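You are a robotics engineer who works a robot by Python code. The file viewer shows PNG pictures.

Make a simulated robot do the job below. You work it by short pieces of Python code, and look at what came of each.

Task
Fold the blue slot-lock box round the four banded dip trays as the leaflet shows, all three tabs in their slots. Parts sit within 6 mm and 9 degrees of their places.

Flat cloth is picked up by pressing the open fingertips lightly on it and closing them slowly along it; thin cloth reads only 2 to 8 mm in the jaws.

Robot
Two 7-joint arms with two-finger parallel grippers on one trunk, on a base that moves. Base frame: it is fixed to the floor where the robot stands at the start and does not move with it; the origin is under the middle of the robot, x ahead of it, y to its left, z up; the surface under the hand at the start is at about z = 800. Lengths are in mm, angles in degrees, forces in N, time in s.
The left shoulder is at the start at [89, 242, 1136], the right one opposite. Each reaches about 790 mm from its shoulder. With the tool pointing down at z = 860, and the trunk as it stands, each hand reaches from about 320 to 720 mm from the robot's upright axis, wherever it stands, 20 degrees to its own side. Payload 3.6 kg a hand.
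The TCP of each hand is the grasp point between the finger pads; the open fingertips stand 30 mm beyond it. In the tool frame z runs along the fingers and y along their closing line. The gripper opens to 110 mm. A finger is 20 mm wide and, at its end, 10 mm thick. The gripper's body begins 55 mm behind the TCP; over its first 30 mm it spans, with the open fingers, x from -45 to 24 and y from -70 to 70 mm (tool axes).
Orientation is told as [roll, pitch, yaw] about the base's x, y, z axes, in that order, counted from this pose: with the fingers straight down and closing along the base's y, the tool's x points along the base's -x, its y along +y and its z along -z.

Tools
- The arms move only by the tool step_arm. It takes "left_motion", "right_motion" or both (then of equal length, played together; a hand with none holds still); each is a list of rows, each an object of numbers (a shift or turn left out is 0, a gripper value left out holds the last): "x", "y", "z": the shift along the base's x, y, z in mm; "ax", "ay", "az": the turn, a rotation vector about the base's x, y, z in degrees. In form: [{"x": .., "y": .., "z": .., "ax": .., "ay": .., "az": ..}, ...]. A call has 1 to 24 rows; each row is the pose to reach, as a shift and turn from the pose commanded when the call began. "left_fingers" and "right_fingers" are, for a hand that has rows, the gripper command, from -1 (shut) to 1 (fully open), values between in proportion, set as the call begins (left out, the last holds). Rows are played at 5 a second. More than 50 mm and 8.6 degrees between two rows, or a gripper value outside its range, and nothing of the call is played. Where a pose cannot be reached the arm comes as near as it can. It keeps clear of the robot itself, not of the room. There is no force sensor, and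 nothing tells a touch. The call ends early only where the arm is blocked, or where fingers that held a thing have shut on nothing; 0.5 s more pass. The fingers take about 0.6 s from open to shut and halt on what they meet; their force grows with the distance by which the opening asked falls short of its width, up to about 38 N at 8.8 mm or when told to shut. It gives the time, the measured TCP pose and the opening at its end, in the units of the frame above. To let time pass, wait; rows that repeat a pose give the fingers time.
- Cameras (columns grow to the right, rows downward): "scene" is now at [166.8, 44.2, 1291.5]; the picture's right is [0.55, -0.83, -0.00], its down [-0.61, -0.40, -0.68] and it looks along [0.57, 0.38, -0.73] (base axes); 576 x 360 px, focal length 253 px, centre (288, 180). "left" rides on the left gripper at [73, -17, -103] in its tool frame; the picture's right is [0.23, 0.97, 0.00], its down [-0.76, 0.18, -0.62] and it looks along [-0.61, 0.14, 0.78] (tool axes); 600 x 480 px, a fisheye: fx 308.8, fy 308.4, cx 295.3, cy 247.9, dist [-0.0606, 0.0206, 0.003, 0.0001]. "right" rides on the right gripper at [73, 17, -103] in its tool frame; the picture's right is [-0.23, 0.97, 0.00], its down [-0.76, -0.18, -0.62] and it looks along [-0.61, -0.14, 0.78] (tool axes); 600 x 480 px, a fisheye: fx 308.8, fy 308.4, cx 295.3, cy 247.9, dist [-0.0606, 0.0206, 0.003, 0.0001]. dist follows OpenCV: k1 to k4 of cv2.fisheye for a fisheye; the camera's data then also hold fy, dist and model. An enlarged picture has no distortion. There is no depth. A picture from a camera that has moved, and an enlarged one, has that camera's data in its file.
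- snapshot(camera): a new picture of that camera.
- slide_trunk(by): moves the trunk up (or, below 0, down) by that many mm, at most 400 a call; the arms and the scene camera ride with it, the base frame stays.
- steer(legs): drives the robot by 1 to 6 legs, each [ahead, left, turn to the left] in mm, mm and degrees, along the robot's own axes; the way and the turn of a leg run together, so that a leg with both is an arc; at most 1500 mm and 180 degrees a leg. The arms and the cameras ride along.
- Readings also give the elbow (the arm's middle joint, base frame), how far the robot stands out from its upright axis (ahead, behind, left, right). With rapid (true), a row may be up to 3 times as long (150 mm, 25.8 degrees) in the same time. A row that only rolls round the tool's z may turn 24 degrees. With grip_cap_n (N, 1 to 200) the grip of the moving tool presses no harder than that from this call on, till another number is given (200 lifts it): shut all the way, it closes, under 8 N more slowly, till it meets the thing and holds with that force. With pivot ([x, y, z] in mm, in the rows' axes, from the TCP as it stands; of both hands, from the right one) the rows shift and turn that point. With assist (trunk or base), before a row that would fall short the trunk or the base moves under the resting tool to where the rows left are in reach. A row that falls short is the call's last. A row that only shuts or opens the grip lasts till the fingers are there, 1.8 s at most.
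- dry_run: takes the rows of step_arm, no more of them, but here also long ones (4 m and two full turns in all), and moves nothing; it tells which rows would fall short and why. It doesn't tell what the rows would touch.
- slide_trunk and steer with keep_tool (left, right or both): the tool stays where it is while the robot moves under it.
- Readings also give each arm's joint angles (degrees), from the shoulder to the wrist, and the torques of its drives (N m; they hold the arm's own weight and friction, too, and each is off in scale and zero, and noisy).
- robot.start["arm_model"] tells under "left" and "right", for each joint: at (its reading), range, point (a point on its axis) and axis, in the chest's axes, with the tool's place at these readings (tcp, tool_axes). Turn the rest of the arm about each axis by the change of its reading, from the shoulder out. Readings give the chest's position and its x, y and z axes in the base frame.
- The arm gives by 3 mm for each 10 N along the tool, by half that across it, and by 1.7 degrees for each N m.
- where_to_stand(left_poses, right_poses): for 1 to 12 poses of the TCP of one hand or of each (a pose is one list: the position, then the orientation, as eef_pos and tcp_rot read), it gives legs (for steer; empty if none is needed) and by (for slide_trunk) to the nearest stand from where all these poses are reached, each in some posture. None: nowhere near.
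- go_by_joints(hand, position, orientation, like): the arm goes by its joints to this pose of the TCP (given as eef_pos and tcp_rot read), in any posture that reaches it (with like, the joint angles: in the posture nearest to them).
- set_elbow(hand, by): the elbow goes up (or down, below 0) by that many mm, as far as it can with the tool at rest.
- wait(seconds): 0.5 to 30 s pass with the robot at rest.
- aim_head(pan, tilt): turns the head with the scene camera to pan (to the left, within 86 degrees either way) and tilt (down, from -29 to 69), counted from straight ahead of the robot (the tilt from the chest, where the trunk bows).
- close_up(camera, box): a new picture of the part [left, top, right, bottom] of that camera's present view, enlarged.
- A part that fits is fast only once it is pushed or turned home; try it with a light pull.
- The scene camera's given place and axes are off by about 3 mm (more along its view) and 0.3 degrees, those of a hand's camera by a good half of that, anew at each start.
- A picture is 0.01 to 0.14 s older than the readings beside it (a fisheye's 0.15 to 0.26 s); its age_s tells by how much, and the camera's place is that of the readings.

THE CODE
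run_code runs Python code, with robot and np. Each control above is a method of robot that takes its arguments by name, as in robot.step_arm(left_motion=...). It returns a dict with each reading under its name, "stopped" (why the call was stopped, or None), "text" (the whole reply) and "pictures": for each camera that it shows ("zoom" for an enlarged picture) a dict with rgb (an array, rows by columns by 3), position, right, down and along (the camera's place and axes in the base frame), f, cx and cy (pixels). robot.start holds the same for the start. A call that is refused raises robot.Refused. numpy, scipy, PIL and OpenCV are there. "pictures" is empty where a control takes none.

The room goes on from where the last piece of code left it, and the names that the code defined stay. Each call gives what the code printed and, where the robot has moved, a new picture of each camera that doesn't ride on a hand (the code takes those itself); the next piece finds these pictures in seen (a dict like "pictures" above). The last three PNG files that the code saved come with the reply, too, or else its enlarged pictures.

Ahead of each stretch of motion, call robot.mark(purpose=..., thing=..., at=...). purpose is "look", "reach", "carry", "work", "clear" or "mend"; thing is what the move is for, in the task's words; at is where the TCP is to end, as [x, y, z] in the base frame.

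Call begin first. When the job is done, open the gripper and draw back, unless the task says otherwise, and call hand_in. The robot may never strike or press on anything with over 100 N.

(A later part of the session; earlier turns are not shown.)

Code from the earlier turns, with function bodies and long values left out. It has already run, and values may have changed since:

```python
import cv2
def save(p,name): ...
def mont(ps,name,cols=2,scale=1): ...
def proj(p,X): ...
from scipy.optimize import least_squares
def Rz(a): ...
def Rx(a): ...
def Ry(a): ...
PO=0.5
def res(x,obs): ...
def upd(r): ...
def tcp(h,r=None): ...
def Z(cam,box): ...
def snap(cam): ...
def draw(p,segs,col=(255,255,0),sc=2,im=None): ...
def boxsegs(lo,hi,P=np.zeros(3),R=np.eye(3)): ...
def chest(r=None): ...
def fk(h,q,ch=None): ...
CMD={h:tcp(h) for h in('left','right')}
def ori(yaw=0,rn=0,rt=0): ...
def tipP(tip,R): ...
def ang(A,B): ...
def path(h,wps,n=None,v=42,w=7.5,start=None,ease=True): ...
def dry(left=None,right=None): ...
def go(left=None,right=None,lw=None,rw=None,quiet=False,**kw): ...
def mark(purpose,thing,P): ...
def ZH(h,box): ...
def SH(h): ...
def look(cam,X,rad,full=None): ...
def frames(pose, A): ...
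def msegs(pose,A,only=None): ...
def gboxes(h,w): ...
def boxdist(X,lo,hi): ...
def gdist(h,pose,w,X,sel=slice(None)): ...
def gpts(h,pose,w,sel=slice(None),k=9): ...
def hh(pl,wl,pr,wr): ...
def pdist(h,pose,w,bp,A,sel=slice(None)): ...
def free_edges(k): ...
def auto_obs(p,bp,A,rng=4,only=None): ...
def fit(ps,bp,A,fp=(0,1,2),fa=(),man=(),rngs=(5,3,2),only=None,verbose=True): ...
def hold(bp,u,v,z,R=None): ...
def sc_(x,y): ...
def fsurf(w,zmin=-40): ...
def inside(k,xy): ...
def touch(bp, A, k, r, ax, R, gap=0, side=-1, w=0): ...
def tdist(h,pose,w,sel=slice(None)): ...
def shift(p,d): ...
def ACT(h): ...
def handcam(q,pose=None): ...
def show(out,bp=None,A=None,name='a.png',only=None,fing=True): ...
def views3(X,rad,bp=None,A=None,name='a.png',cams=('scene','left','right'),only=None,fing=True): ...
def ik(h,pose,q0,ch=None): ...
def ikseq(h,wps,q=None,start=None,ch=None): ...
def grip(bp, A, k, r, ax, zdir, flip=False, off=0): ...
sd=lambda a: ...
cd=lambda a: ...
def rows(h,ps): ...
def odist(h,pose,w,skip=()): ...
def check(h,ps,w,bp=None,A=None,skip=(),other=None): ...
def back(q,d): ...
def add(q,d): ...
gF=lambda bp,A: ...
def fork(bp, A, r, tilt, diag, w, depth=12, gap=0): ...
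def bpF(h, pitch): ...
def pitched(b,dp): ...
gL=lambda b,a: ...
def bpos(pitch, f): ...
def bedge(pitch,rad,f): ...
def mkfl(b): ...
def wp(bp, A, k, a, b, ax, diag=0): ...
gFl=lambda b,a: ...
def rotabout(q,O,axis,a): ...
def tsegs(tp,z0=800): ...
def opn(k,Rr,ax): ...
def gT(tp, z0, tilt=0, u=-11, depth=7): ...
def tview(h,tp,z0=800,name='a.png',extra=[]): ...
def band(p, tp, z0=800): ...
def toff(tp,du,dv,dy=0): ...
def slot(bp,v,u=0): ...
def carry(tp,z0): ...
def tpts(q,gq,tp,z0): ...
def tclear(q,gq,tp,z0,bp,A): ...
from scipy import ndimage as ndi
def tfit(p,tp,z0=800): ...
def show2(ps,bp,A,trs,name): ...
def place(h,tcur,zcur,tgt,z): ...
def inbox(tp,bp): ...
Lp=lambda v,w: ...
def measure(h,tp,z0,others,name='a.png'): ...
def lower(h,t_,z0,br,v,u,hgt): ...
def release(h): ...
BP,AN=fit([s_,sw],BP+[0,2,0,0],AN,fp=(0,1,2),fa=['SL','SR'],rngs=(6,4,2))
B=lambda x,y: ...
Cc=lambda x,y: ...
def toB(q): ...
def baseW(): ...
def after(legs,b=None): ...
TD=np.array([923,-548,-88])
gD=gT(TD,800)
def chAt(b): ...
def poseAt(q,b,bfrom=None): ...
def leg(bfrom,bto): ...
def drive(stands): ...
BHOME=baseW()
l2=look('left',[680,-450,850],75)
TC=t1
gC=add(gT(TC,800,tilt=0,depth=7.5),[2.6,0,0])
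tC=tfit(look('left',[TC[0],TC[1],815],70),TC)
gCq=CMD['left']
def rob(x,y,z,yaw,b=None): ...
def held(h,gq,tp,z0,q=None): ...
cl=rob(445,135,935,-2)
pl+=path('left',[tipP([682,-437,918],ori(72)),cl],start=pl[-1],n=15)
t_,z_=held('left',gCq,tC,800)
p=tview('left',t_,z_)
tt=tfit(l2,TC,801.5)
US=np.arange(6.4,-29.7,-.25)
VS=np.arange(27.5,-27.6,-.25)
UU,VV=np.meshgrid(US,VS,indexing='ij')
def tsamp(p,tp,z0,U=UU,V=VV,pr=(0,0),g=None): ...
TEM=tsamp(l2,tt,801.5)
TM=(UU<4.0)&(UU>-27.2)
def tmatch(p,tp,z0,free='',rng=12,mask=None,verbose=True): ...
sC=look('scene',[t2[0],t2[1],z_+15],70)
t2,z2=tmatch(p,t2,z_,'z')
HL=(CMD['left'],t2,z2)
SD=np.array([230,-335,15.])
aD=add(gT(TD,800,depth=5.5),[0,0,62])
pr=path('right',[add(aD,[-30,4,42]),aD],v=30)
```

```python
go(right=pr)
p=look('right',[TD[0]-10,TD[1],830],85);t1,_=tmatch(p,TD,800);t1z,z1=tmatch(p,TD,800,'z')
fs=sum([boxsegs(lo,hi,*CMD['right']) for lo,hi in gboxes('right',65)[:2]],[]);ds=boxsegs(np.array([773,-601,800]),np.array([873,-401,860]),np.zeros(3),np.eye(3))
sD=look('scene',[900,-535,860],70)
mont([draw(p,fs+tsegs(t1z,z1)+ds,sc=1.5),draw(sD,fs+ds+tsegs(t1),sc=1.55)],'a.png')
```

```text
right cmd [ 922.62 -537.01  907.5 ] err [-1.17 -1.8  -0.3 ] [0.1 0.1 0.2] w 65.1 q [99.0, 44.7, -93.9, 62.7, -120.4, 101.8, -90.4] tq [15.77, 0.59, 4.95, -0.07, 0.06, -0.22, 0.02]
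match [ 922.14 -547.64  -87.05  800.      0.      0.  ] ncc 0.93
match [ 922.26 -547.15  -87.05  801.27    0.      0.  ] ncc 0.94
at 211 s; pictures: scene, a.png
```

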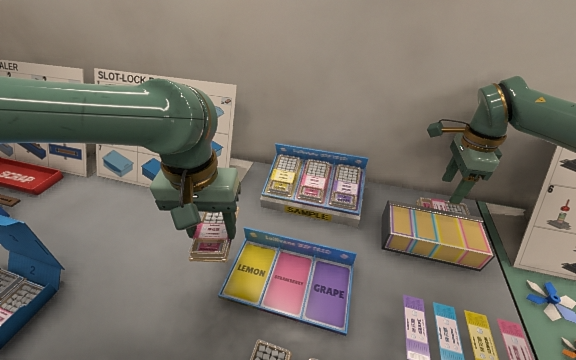

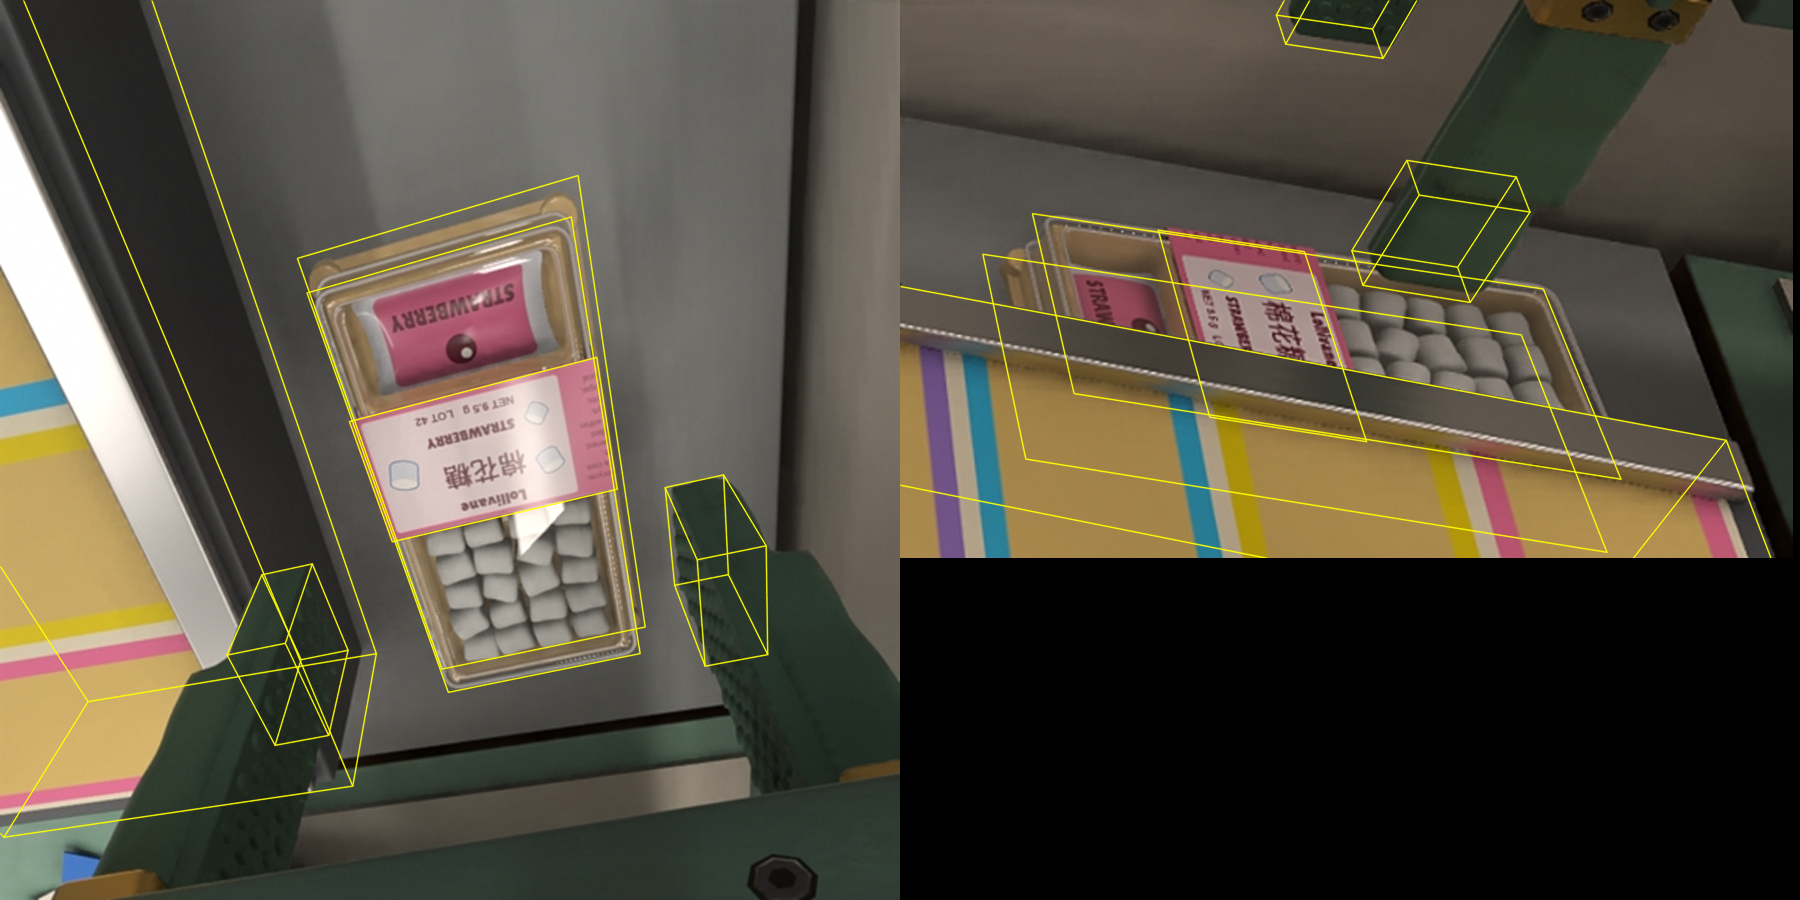

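```python
TD=t1z;gD=add(gT(TD,801,depth=6),[1,0,0])
go(right=path('right',[add(gD,[.5,0,25]),gD],v=18))
a_=look('right',[TD[0]-10,TD[1],825],75);ta,za_=tmatch(a_,TD,801,'z');print('depth',za_+21-(gD[0][2]-30))
if 4<za_+21-(gD[0][2]-30)<9:
    r=go(right=[gD],rw=0)
b_=look('right',[TD[0]-10,TD[1],825],75);tb,zb_=tmatch(b_,TD,801,'zr');print('depth',zb_+21-(gD[0][2]-30));mont([a_,b_],'a.png',scale=1.3)
```

```text
right cmd [ 922.69 -536.16  846.  ] err [-0.39 -0.37  0.2 ] [ 0.1   0.   -0.25] w 65.1 q [91.7, 42.3, -92.7, 58.6, -119.4, 94.0, -89.0] tq [15.46, 0.8, 4.86, -0.55, 0.14, -0.19, -0.06]
match [ 921.81 -548.25  -86.62  798.22    0.      0.  ] ncc 0.95
depth 3.2175928473508293
match [ 921.81 -548.39  -86.37  798.1     0.72    0.55] ncc 0.96
depth 3.0955907952273947
at 212 s; pictures: scene, a.png
```

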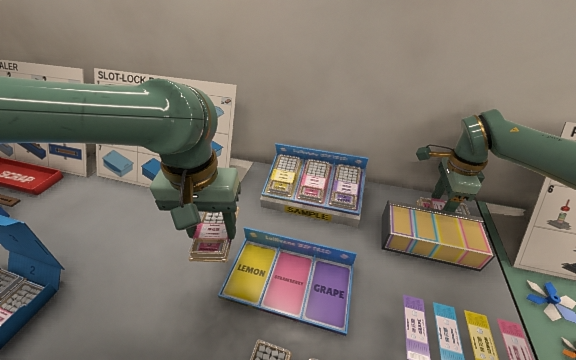

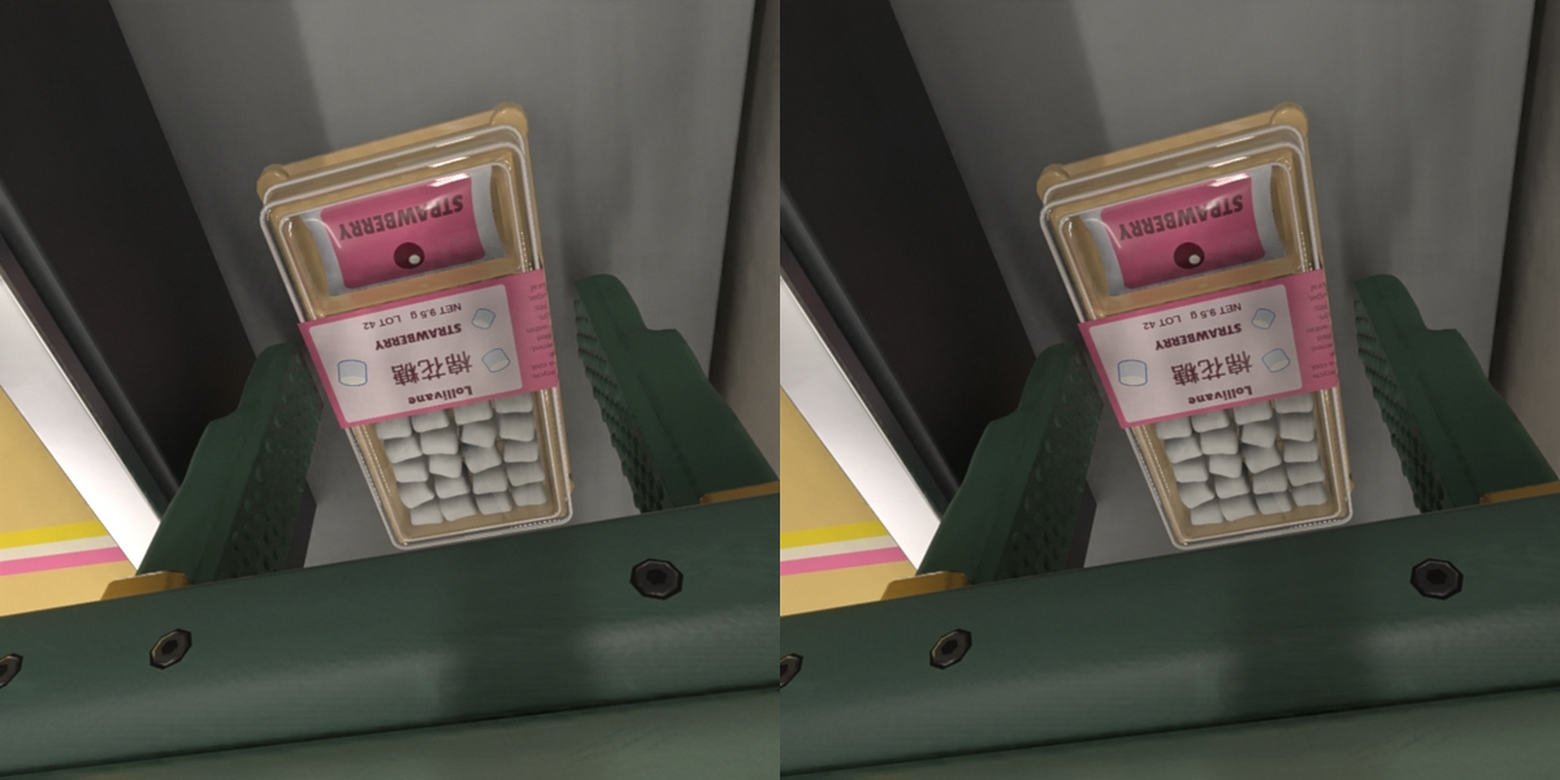

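```python
gD=add(gT(ta,798.2,depth=6.2),[.6,0,0])
go(right=[gD]);r=go(right=[gD],rw=0)
b_=look('right',[TD[0]-10,TD[1],825],75);tb,zb_=tmatch(b_,TD,799,'zr');print('depth',zb_+21-(gD[0][2]-30));mont([b_],'a.png',cols=1,scale=1.3)
```

```text
right cmd [ 921.77 -537.27  843.  ] err [-0.45 -0.77 -1.1 ] [ 0.09  0.21 -0.18] w 65.1 q [91.4, 42.6, -92.7, 58.8, -119.3, 93.6, -89.3] tq [15.66, 1.6, 4.77, -0.11, 0.16, -0.15, 0.04]
right cmd [ 921.77 -537.27  843.  ] err [-0.34 -1.18 -0.9 ] [ 0.08  0.31 -0.18] w 56.2 q [91.4, 42.5, -92.8, 58.5, -119.2, 93.8, -89.6] tq [15.74, 0.51, 4.71, -0.31, 0.16, -0.1, -0.09]
match [ 922.7  -547.62  -86.31  801.64    0.48    0.73] ncc 0.95
depth 9.642971358872273
at 214 s; pictures: scene, a.png
```

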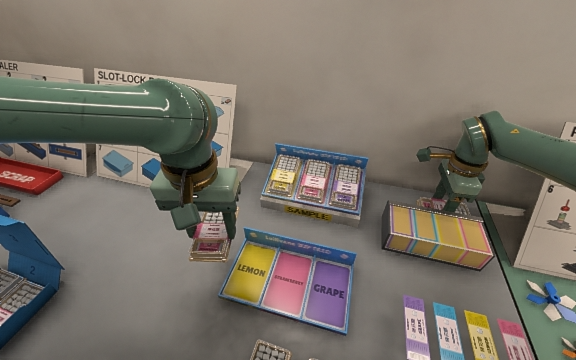

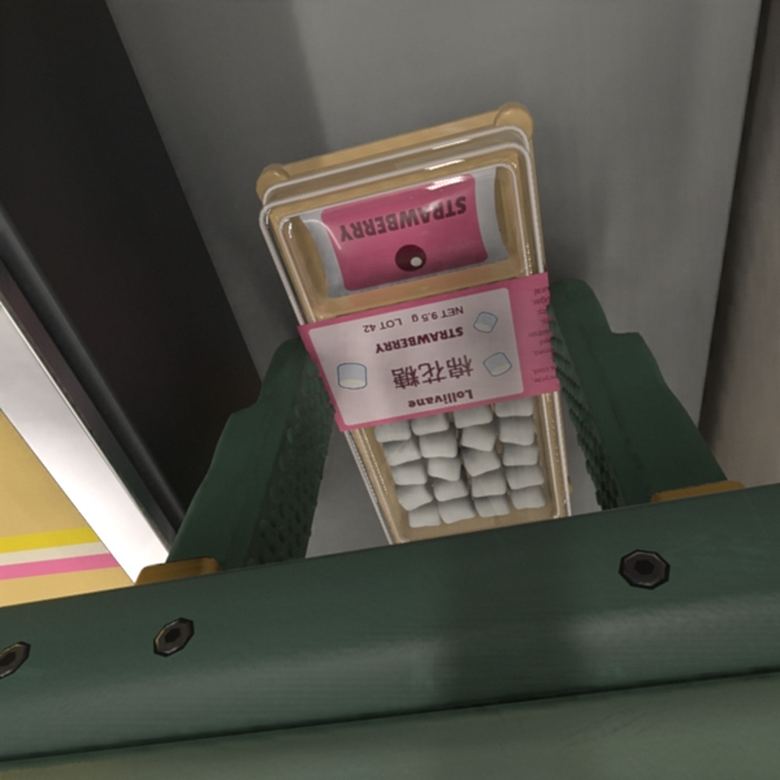

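```python
HR=(CMD['right'],tb,zb_)
cr=rob(445,-135,935,-2);mark('carry','banded dip tray',cr[0])
pr=[add(gD,[.5,0,8]),add(gD,[1,0,24]),add(gD,[1,0,46]),add(gD,[1,0,70])]
pr+=path('right',[tipP([905,-525,918],ori(-80)),cr],start=pr[-1],n=16)
print(dry(right=pr));print([np.round(q[0]-[0,0,30]).tolist() for q in pr]);print(min(hh(CMD['left'],57,q,57) for q in pr))
go(right=pr)
t_,z_=held('right',*HR);p=look('right',[t_[0],t_[1],z_+15],70);t_,z_=tmatch(p,t_,z_,'zr');HR=(CMD['right'],t_,z_);save(p,'a.png')
```

```text
every row is in reach
[[922.0, -537.0, 821.0], [923.0, -537.0, 837.0], [923.0, -537.0, 859.0], [923.0, -537.0, 883.0], [914.0, -531.0, 905.0], [897.0, -519.0, 920.0], [881.0, -507.0, 922.0], [865.0, -495.0, 925.0], [849.0, -482.0, 927.0], [833.0, -469.0, 929.0], [817.0, -457.0, 930.0], [801.0, -443.0, 932.0], [786.0, -430.0, 933.0], [770.0, -417.0, 934.0], [755.0, -403.0, 934.0], [740.0, -389.0, 935.0], [725.0, -375.0, 935.0], [710.0, -360.0, 935.0], [699.0, -349.0, 935.0], [694.0, -344.0, 935.0]]
148.23679064484392
right cmd [ 693.9  -344.16  965.  ] err [-2.33 -0.61 -2.  ] [-0.1  -0.02  0.1 ] w 56.2 q [110.7, 36.7, -97.6, 115.0, -116.1, 102.8, -132.9] tq [12.14, -0.38, 5.48, -0.9, 0.18, -0.16, -0.08]
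match [ 703.73 -341.43   13.89  923.89    0.24    0.5 ] ncc 0.95
at 218 s; pictures: scene, a.png
```

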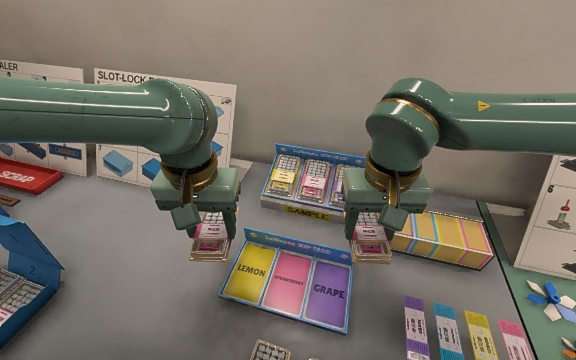

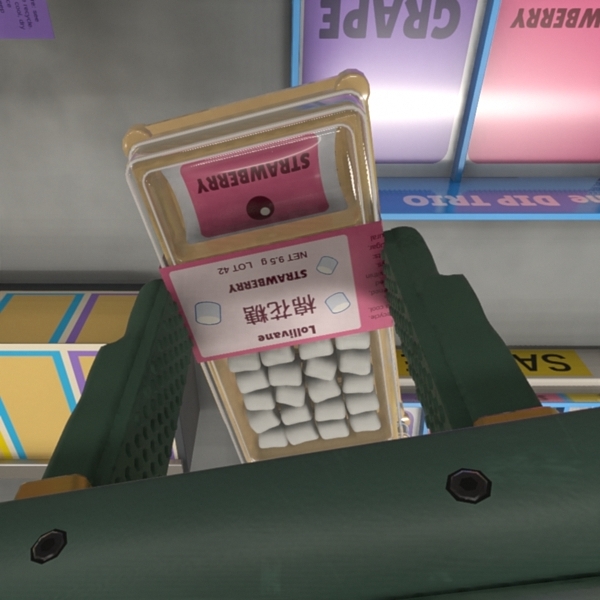

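```python
mark('carry','banded dip trays',rob(445,135,935,-2,BHOME)[0])
r=drive([(-47,-50,.6),(-47,224,.6)])
s_=look('scene',[BP[0]+20,BP[1],880],130);l_=look('left',[BP[0],BP[1],830],110);r_=look('right',[BP[0]+20,BP[1],850],130)
bs,As=fit([s_],BP,AN,fp=(0,1,2),rngs=(10,6,3,2))
show2([s_,l_],bs,AN,[held('left',*HL)],'a.png');show2([r_],bs,AN,[],'b.png')
```

```text
[[-233.5, 321.8, -15.1], [2.9, 274.0, 0.0]] None [-39.62 216.17   0.6 ] [505.0, 283.0, 470.0, 469.0]
left [405.66 352.58 936.7 ]
right [408.5  86.4 933.9]
fit [444.33 286.83  -1.4  800.75] {'F': 86, 'K': 47.2, 'Lid': 37.2, 'SR': 70.6, 'SL': 71.6, 'Fl': 77, 'T': 88} n {'SL': 5, 'F': 10, 'K': 3, 'Lid': 13, 'SR': 16} rms 0.25
at 223 s; pictures: scene, a.png, b.png
```

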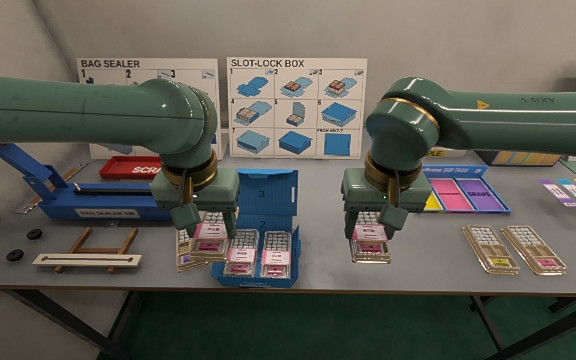

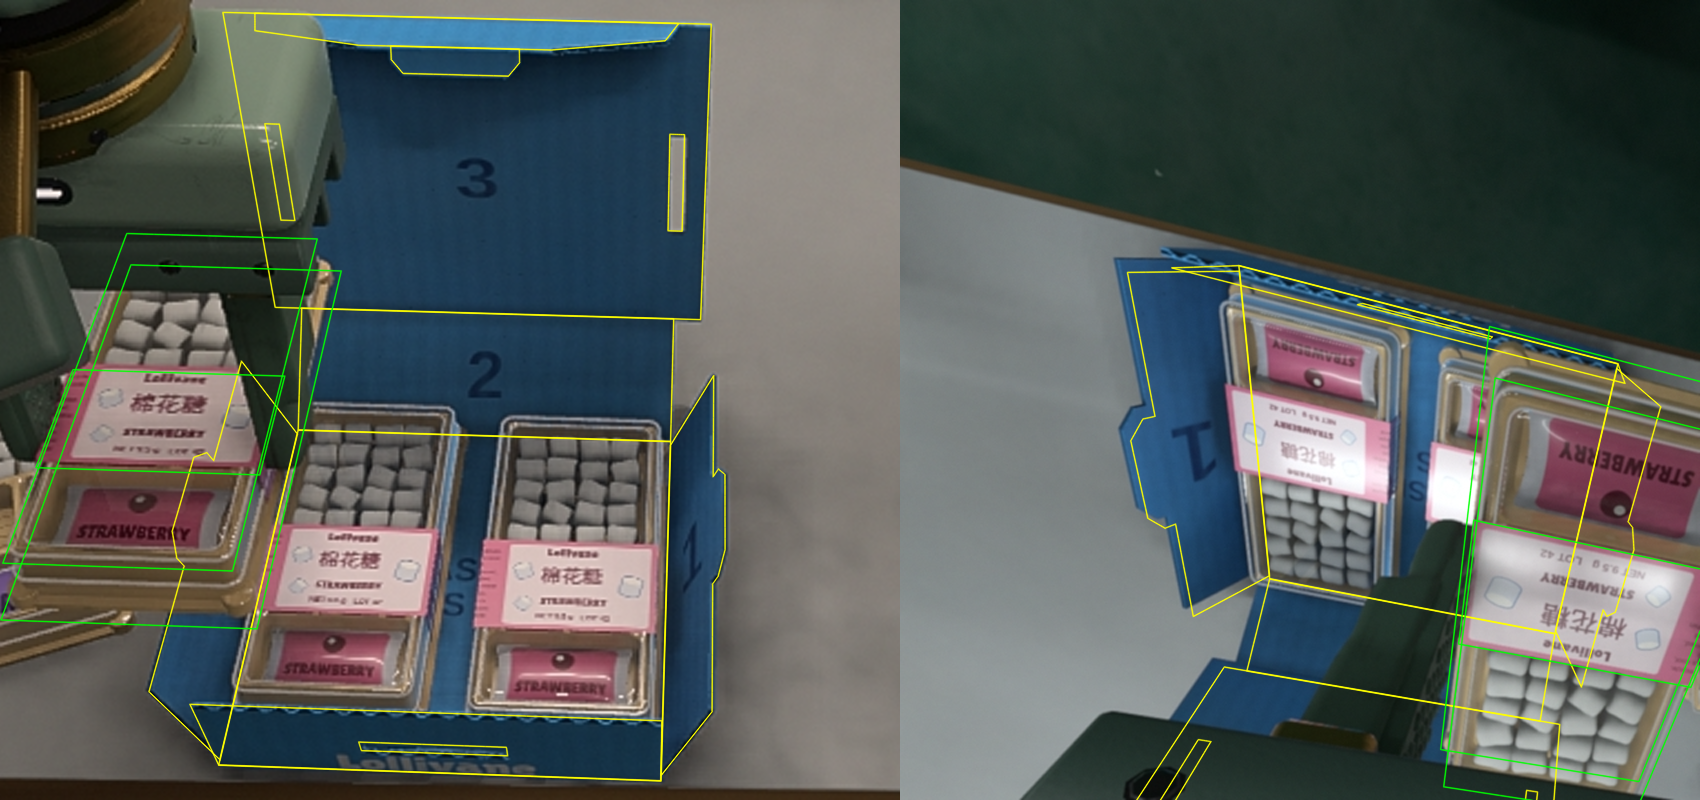

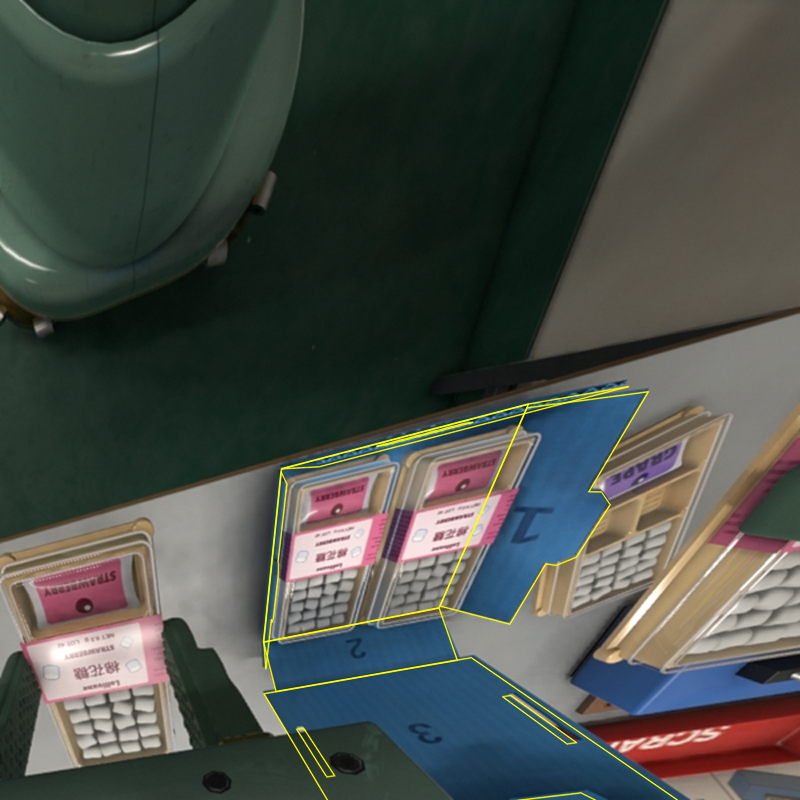

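```python
BP=bs
def meas2(h,H,others,name='a.png'):
    r_=look(h,[BP[0],BP[1],830],100);s_=look('scene',[BP[0],BP[1],835],100)
    br,_=fit([r_],BP,AN,fp=(0,1,2,3),only=['SL','SR','F','K'],rngs=(6,4,2.5,1.5));bs,_=fit([s_],BP,AN,fp=(0,1,2));trs=[];t_=z_=None
    if H is not None:
        t_,z_=held(h,*H);t_,z_=tmatch(look(h,[t_[0],t_[1],z_+15],70),t_,z_,'zr',rng=4);print('held',inbox(t_,br),'height',z_-br[3]-.75);trs=[(t_,z_)]
    for (u,v),dz in others:
        t,z=tmatch(r_,slot(br,v,u),br[3]+.75+dz,'z',rng=6);print('other',inbox(t,br),z-br[3]-.75);trs.append((t,z))
    show2([s_,r_],br,AN,trs,name);return br,t_,z_
br,t_,z_=meas2('left',HL,[((1.5,-37.3),0)]);
t_,z_=held('left',*HL)
q=place('left',t_,z_,slot(br,35,2.5),br[3]+.75+55);mark('carry','banded dip tray',q[0]-[0,0,34])
pl=path('left',[add(q,[-5,4,28]),q],v=18);print([tclear(a,*HL,br,AN) for a in pl]);check('left',pl+[add(q,[0,0,-34])],57,br,AN)
go(left=pl)
br,t_,z_=meas2('left',HL,[((1.5,-37.3),0)])
```

```text
fit [441.18 283.39  -1.43 799.44] {'F': 86, 'K': 47.2, 'Lid': 37.2, 'SR': 70.6, 'SL': 71.6, 'Fl': 77, 'T': 88} n {'SL': 1, 'F': 8, 'K': 2, 'SR': 14} rms 0.38
fit [444.54 286.79  -1.44 800.75] {'F': 86, 'K': 47.2, 'Lid': 37.2, 'SR': 70.6, 'SL': 71.6, 'Fl': 77, 'T': 88} n {'SL': 5, 'F': 11, 'K': 3, 'Lid': 4, 'SR': 16} rms 0.23
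match [418.47 352.33  -1.35 923.73  -0.09   0.15] ncc 0.92
held [-24.42  68.35   0.08] height 123.54237422076608
match [437.53 259.05  -1.53 813.21   0.     0.  ] ncc 0.59
other [ -3.04 -24.42  -0.11] 13.015919491555678
[53.7, 51.5, 47.0, 36.9, 27.0, 18.7, 14.5]
0 [410. 346. 932.] tab 131.6 ('grape', 107) [('SL', 79.9), ('Fl', 83.2), ('T', 83.2)]
1 [417. 336. 921.] tab 121.3 ('grape', 99) [('SL', 69.1), ('Fl', 72.0), ('T', 72.0)]
2 [422. 328. 910.] tab 110.0 ('grape', 90) [('SL', 57.9), ('Fl', 62.0), ('T', 62.0)]
3 [426. 323. 898.] tab 97.7 ('grape', 81) [('SL', 46.4), ('T', 53.6), ('Fl', 54.3)]
4 [430. 320. 884.] tab 84.3 ('grape', 71) [('SL', 34.1), ('T', 47.2), ('Fl', 50.1)]
5 [431. 319. 873.] tab 73.1 ('grape', 63) [('SL', 24.6), ('T', 45.1), ('Fl', 48.3)]
6 [432. 319. 868.] tab 67.6 ('grape', 59) [('SL', 20.3), ('T', 44.5), ('Fl', 47.7)]
7 [432. 319. 834.] tab 33.6 ('grape', 43) [('SL', 6.5), ('B', 33.5), ('T', 44.6)]
left cmd [431.95 318.5  897.73] err [ 0.77  1.4  -0.23] [-0.   -0.   -0.04] w 55.8 q [107.8, 28.1, -106.9, 105.3, 118.4, -89.8, 100.7] tq [16.3, -0.85, 6.91, -0.59, -0.22, 0.06, -0.02]
fit [442.69 284.6   -1.72 796.07] {'F': 86, 'K': 47.2, 'Lid': 37.2, 'SR': 70.6, 'SL': 71.6, 'Fl': 77, 'T': 88} n {'SL': 8, 'F': 1, 'K': 3, 'SR': 14} rms 0.27
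fit [444.4  286.82  -1.42 800.75] {'F': 86, 'K': 47.2, 'Lid': 37.2, 'SR': 70.6, 'SL': 71.6, 'Fl': 77, 'T': 88} n {'SL': 5, 'F': 11, 'K': 3, 'Lid': 4, 'SR': 16} rms 0.25
match [444.68 318.27  -1.48 854.99   0.54   0.11] ncc 0.94
held [ 0.97 33.72  0.24] height 58.16798859348455
match [440.13 257.99  -0.19 804.63   0.     0.  ] ncc 0.57
other [ -1.77 -26.67   1.53] 7.807730844258117
at 225 s; pictures: scene, a.png
```

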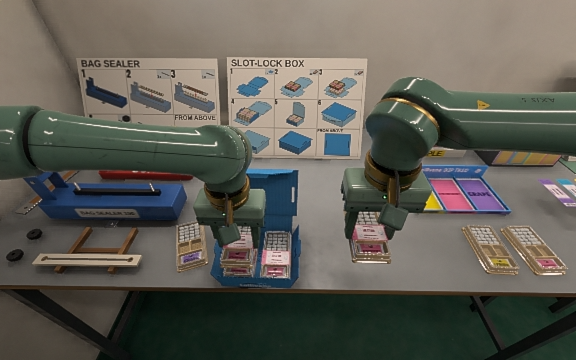

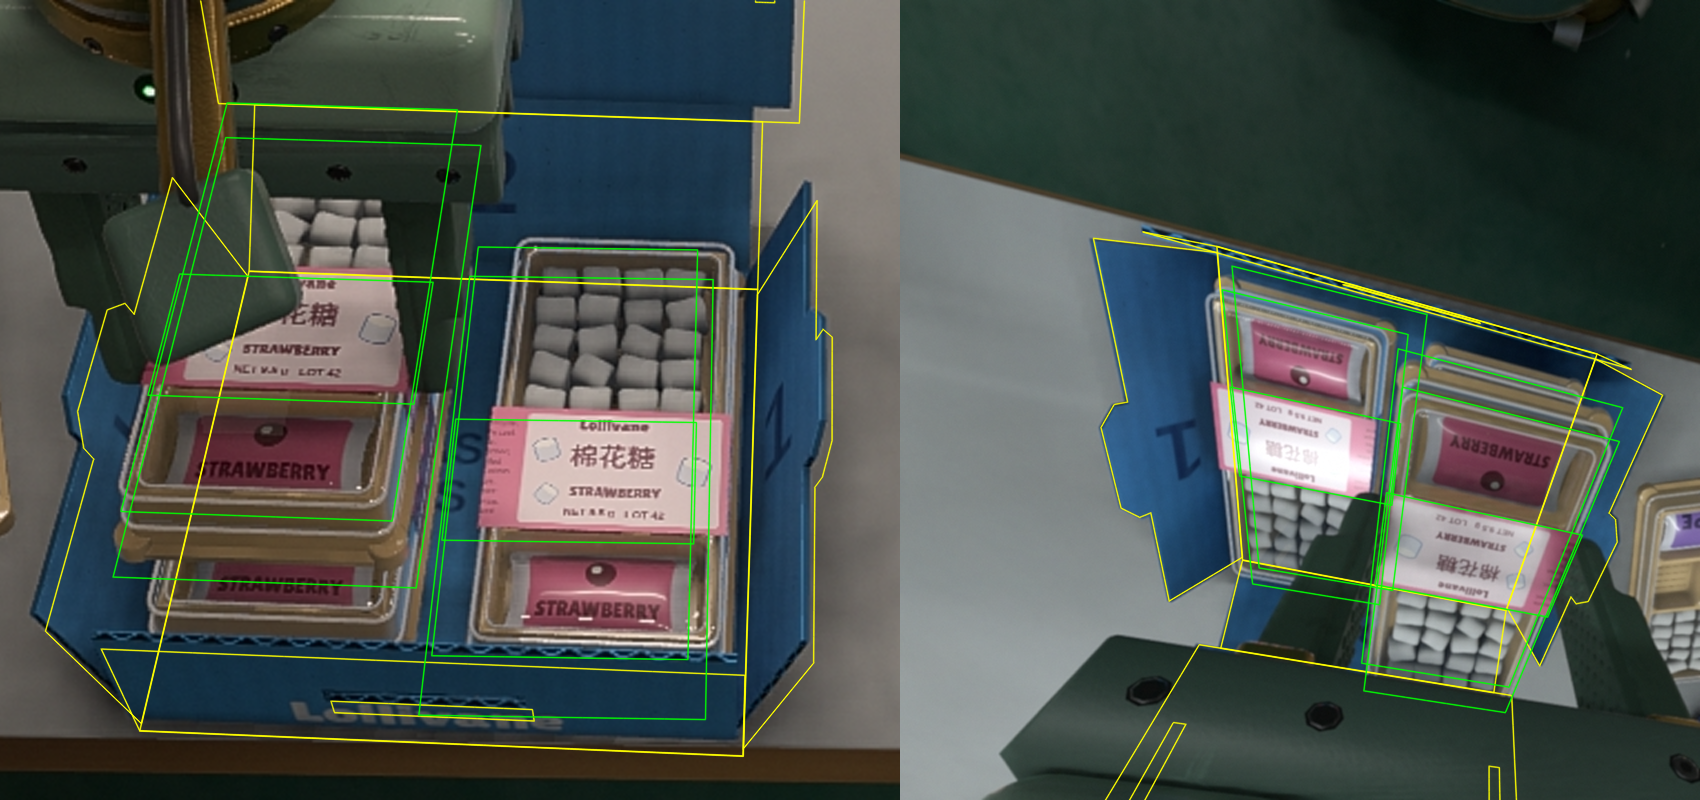

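```python
q=place('left',t_,z_,np.r_[slot(br,35,2.3)[:2],-1.5],z_-34)
go(left=path('left',[add(q,[0,0,24]),q],v=10,w=3))
br,t_,z_=meas2('left',HL,[])
r_=look('right',[BP[0],BP[1]+20,825],75);save(r_,'b.png')
```

```text
left cmd [433.32 319.74 863.73] err [-0.56  0.82  0.87] [-0.   -0.1  -0.02] w 55.8 q [103.6, 27.6, -107.9, 103.8, 113.3, -87.1, 99.7] tq [13.23, -1.23, 5.27, -0.46, -0.02, 0.12, -0.05]
fit [442.01 284.9   -1.7  797.68] {'F': 86, 'K': 47.2, 'Lid': 37.2, 'SR': 70.6, 'SL': 71.6, 'Fl': 77, 'T': 88} n {'SL': 7, 'F': 3, 'K': 2, 'SR': 11} rms 0.33
fit [444.44 286.77  -1.46 800.75] {'F': 86, 'K': 47.2, 'Lid': 37.2, 'SR': 70.6, 'SL': 71.6, 'Fl': 77, 'T': 88} n {'SL': 4, 'F': 11, 'K': 3, 'Lid': 4, 'SR': 16} rms 0.23
match [446.12 319.51  -1.42 820.91  -0.12   0.26] ncc 0.94
held [ 3.08 34.72  0.28] height 22.475089040703665
at 226 s; pictures: scene, a.png, b.png
```

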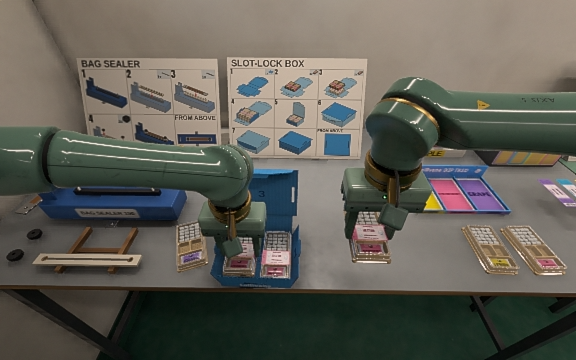

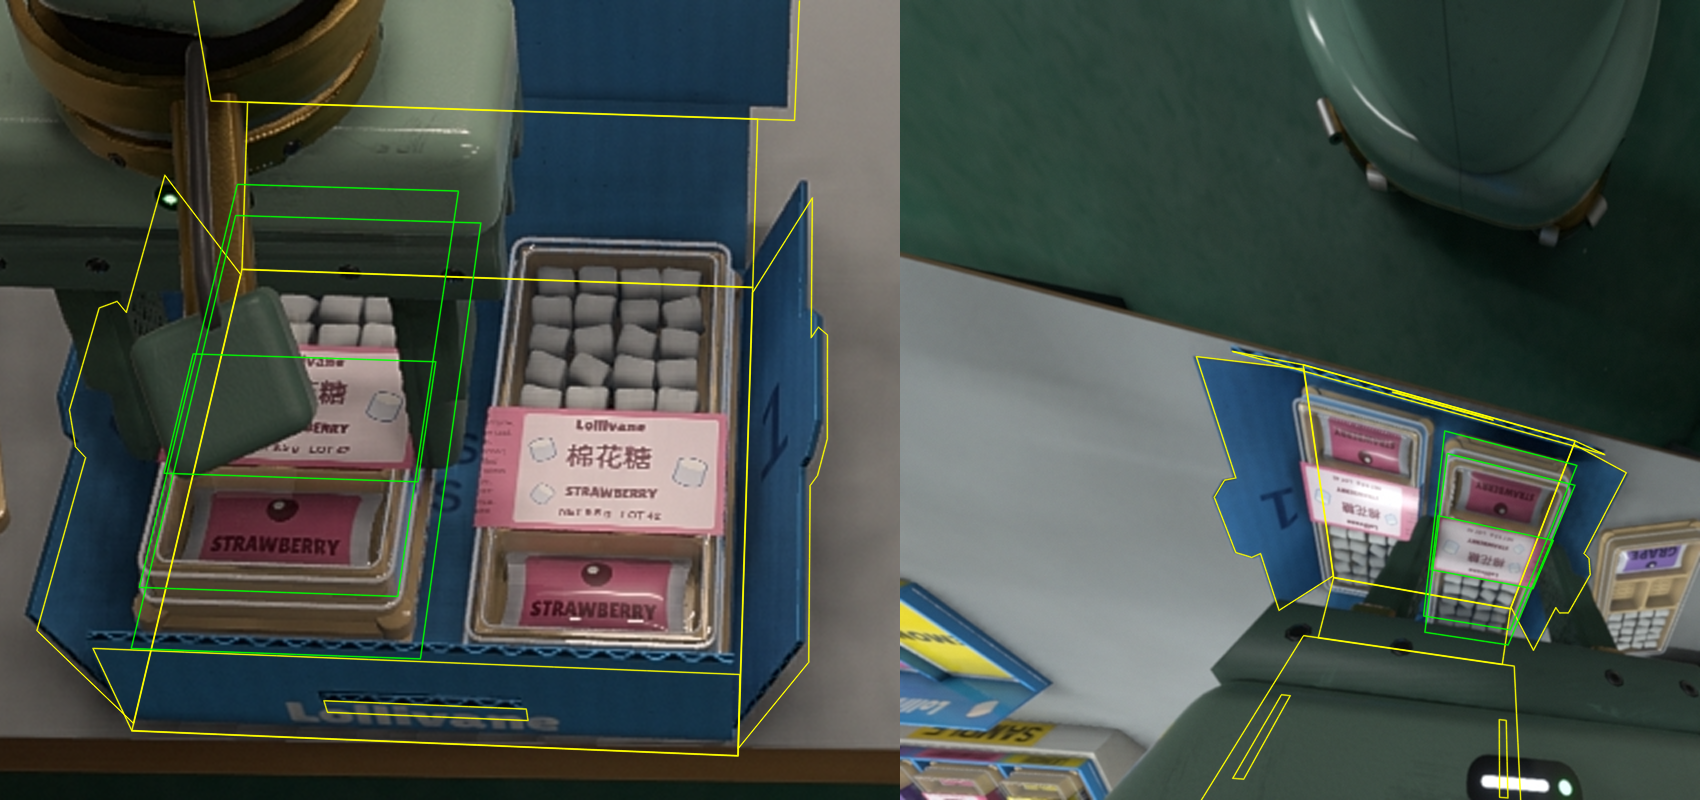

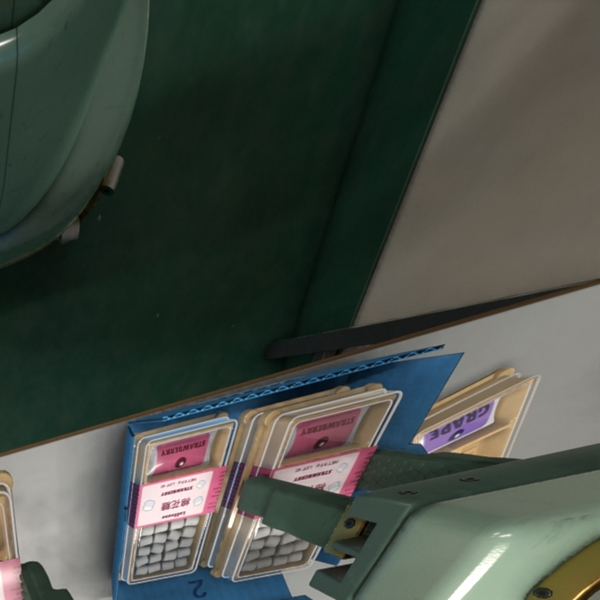

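```python
q=CMD['left'];mark('clear','banded dip tray',q[0]+[0,0,45])
s0=look('scene',[BP[0],BP[1],835],100)
r=go(left=[q],lw=54,quiet=True);print(r['left_gripper_width'],r['time_s'])
r=go(left=[q],lw=62,grip_cap_n=200,quiet=True);print(r['left_gripper_width'],r['time_s'])
br,t_,z_=meas2('left',HL,[])
```

```text
56.3 226.9
62.0 227.6
fit [441.57 285.12  -1.73 799.93] {'F': 86, 'K': 47.2, 'Lid': 37.2, 'SR': 70.6, 'SL': 71.6, 'Fl': 77, 'T': 88} n {'SL': 7, 'F': 2, 'K': 1, 'SR': 11} rms 0.35
fit [444.49 286.74  -1.47 800.75] {'F': 86, 'K': 47.2, 'Lid': 37.2, 'SR': 70.6, 'SL': 71.6, 'Fl': 77, 'T': 88} n {'SL': 4, 'F': 11, 'K': 3, 'Lid': 4, 'SR': 16} rms 0.24
match [445.13 319.37  -1.36 823.36  -0.45   0.13] ncc 0.92
held [ 2.52 34.35  0.36] height 22.67654010631827
at 228 s; pictures: scene, a.png
```

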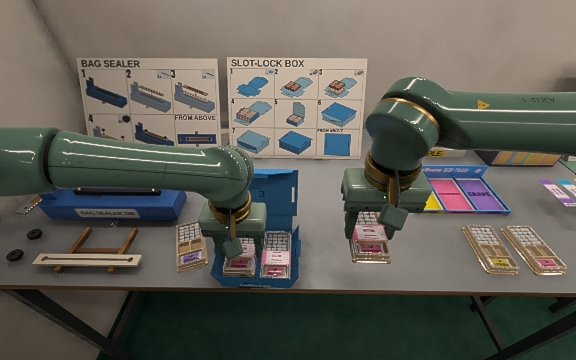

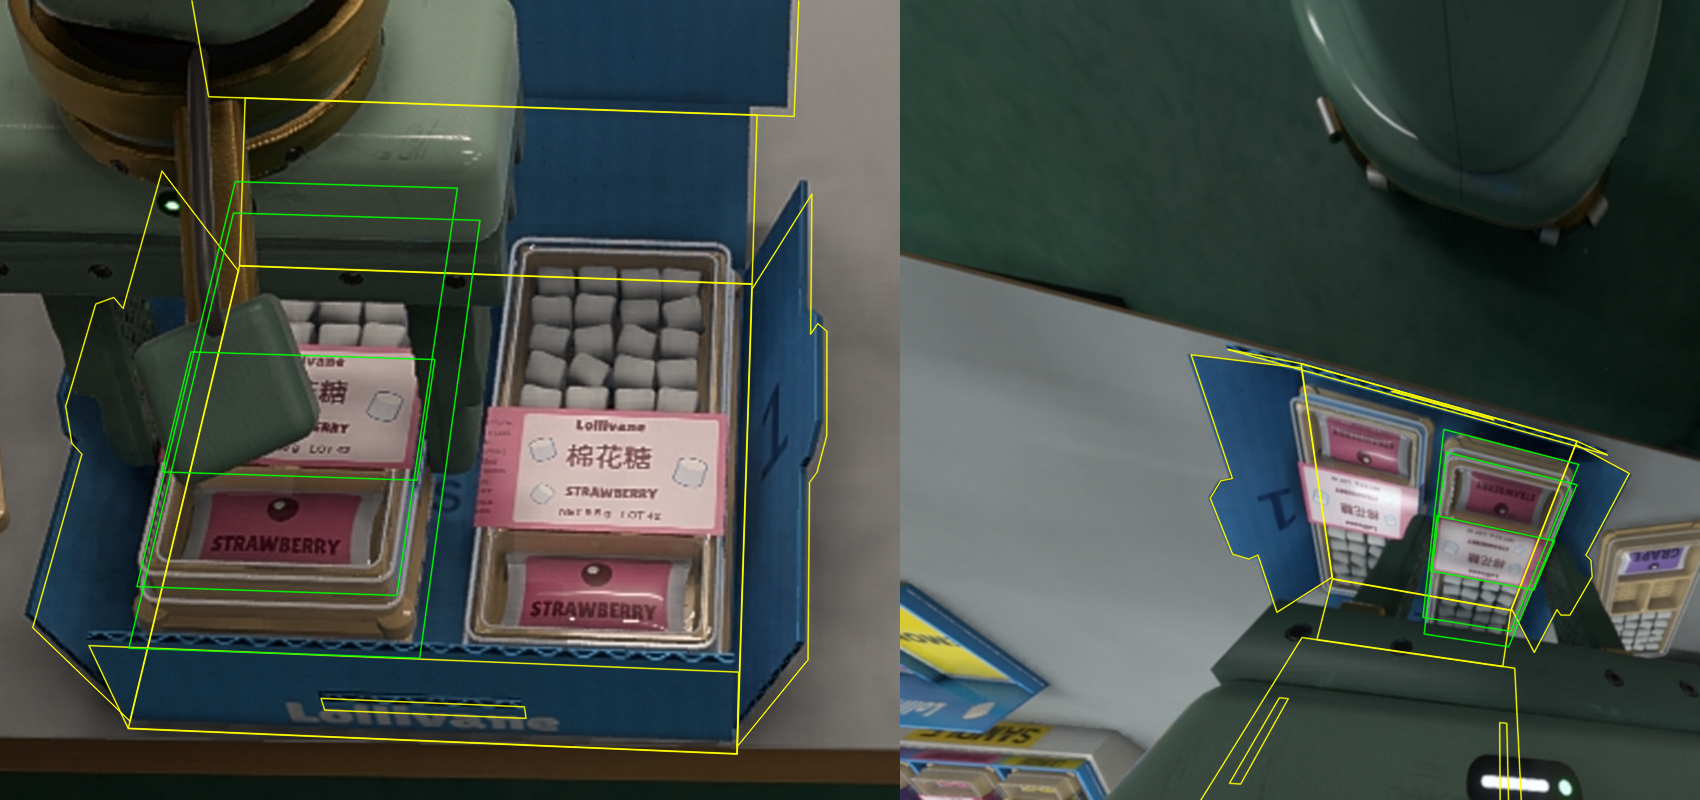

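```python
q=CMD['left'];qr=CMD['right']
go(left=[add(q,[0,0,6]),add(q,[0,0,20]),add(q,[0,2,42])],quiet=True)
br,t_,z_=meas2('right',HR,[((1.5,-37.3),0),((2.5,34.4),21)])
t_,z_=held('right',*HR)
qq=place('right',t_,z_,slot(BP,-37,2),BP[3]+.75+55);mark('carry','banded dip tray',qq[0]-[0,0,34])
pr=path('right',[add(qq,[-8,-30,24]),qq],n=11)
pl=path('left',[tipP([438,425,880],ori(-1.5,rn=-20))],n=7);pl+=[pl[-1]]*4
print([tclear(a,*HR,BP,AN) for a in pr],[round(hh(a,20,b,57)) for a,b in zip(pl,pr)]);check('left',pl[:7],62,BP,AN)
```

```text
fit [444.12 286.6   -0.69 799.97] {'F': 86, 'K': 47.2, 'Lid': 37.2, 'SR': 70.6, 'SL': 71.6, 'Fl': 77, 'T': 88} n {'SL': 7, 'F': 3, 'K': 4, 'SR': 3} rms 0.36
fit [444.46 286.79  -1.47 800.75] {'F': 86, 'K': 47.2, 'Lid': 37.2, 'SR': 70.6, 'SL': 71.6, 'Fl': 77, 'T': 88} n {'SL': 6, 'F': 10, 'K': 3, 'Lid': 4, 'SR': 16} rms 0.23
match [419.26  86.41  -1.18 921.97   0.54   0.07] ncc 0.88
held [ -22.44 -200.47   -0.49] height 121.25249192329295
match [441.71 247.34  -1.48 804.72   0.     0.  ] ncc 0.97
other [ -1.93 -39.28  -0.79] 4.005043144231649
match [444.89 315.98  -1.21 826.74   0.     0.  ] ncc 0.67
other [ 0.42 29.39 -0.52] 26.024984947944745
[98.1, 83.2, 69.7, 58.5, 50.7, 48.3, 42.9, 30.4, 18.0, 15.9, 14.2] [123, 130, 136, 141, 146, 146, 138, 122, 107, 96, 92]
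0 [434. 332. 876.] tab 74.6 ('grape', 55) [('SL', 21.0), ('T', 46.2), ('Fl', 49.4)]
1 [435. 350. 877.] tab 72.6 ('grape', 47) [('SL', 21.1), ('T', 45.9), ('Fl', 49.1)]
2 [435. 368. 877.] tab 70.8 ('grape', 45) [('SL', 30.9), ('Fl', 49.4), ('T', 50.2)]
3 [436. 387. 878.] tab 69.0 ('grape', 43) [('SL', 35.6), ('Fl', 55.2), ('F', 60.1)]
4 [437. 405. 879.] tab 67.5 ('grape', 41) [('SL', 33.8), ('Fl', 61.9), ('F', 64.6)]
5 [438. 419. 880.] tab 66.4 ('grape', 40) [('SL', 38.9), ('F', 70.0), ('Fl', 70.2)]
6 [438. 425. 880.] tab 65.9 ('grape', 40) [('SL', 42.1), ('F', 73.3), ('Fl', 75.3)]
at 229 s; pictures: scene, a.png
```

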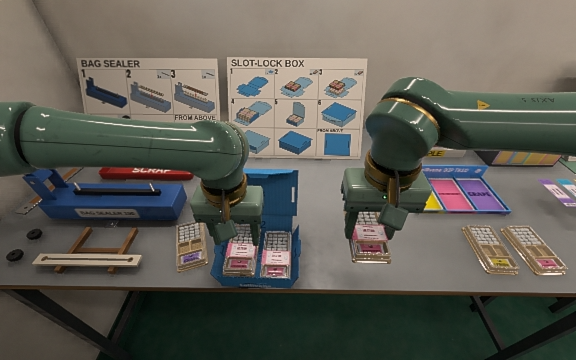

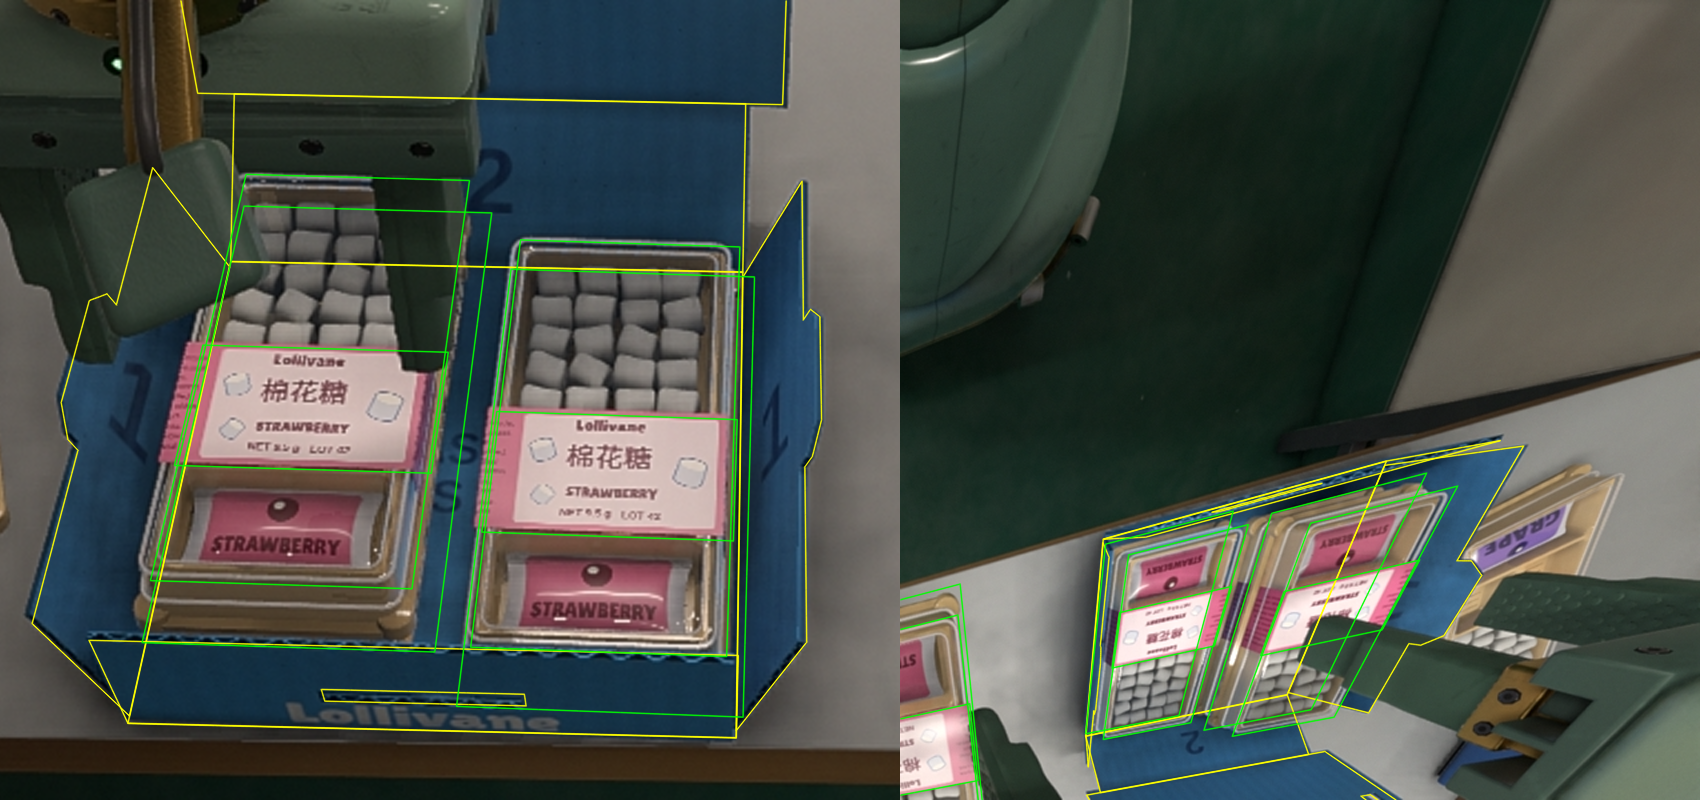

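```python
go(left=pl,right=pr,lw=0)
br,t_,z_=meas2('right',HR,[((2.5,34.4),21)])
s_=look('scene',[BP[0],BP[1],835],100);bs,_=fit([s_],BP,AN);tt,_=tmatch(s_,slot(bs,34.4,2.5),801.5+21.5);print(inbox(tt,bs))
```

```text
left cmd [438.   435.26 908.19] err [ 0.55  1.13 -1.69] [0.1  0.21 0.31] w 0.0 q [99.6, 57.4, -97.2, 109.0, 122.4, -79.3, 68.9] tq [13.62, -0.54, 6.57, -0.06, 0.08, 0.23, -0.05]
right cmd [435.15 249.82 897.59] err [ 0.18 -0.01  0.11] [-0.1   0.1  -0.01] w 56.2 q [101.8, 6.0, -99.3, 87.6, -118.5, 97.1, -125.7] tq [14.98, -0.11, 5.5, -0.16, 0.17, 0.01, -0.05]
fit [443.01 285.29  -1.37 799.01] {'F': 86, 'K': 47.2, 'Lid': 37.2, 'SR': 70.6, 'SL': 71.6, 'Fl': 77, 'T': 88} n {'SL': 14, 'F': 1, 'K': 1, 'SR': 10} rms 0.25
fit [444.43 286.76  -1.49 800.75] {'F': 86, 'K': 47.2, 'Lid': 37.2, 'SR': 70.6, 'SL': 71.6, 'Fl': 77, 'T': 88} n {'SL': 16, 'F': 10, 'K': 1, 'Lid': 3, 'SR': 11} rms 0.22
match [445.92 249.75  -1.5  855.79  -0.02   0.07] ncc 0.88
held [  3.76 -35.46  -0.13] height 56.02873749716662
match [446.02 318.83  -1.09 823.31   0.     0.  ] ncc 0.85
other [ 2.21 33.6   0.28] 23.545564078777147
fit [444.42 286.76  -1.49 800.75] {'F': 86, 'K': 47.2, 'Lid': 37.2, 'SR': 70.6, 'SL': 71.6, 'Fl': 77, 'T': 88} n {'SL': 16, 'F': 10, 'K': 1, 'Lid': 3, 'SR': 11} rms 0.22
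match [448.4  321.13  -1.   823.     0.     0.  ] ncc 0.94
[ 3.08 34.45  0.49]
at 232 s; pictures: scene, a.png
```

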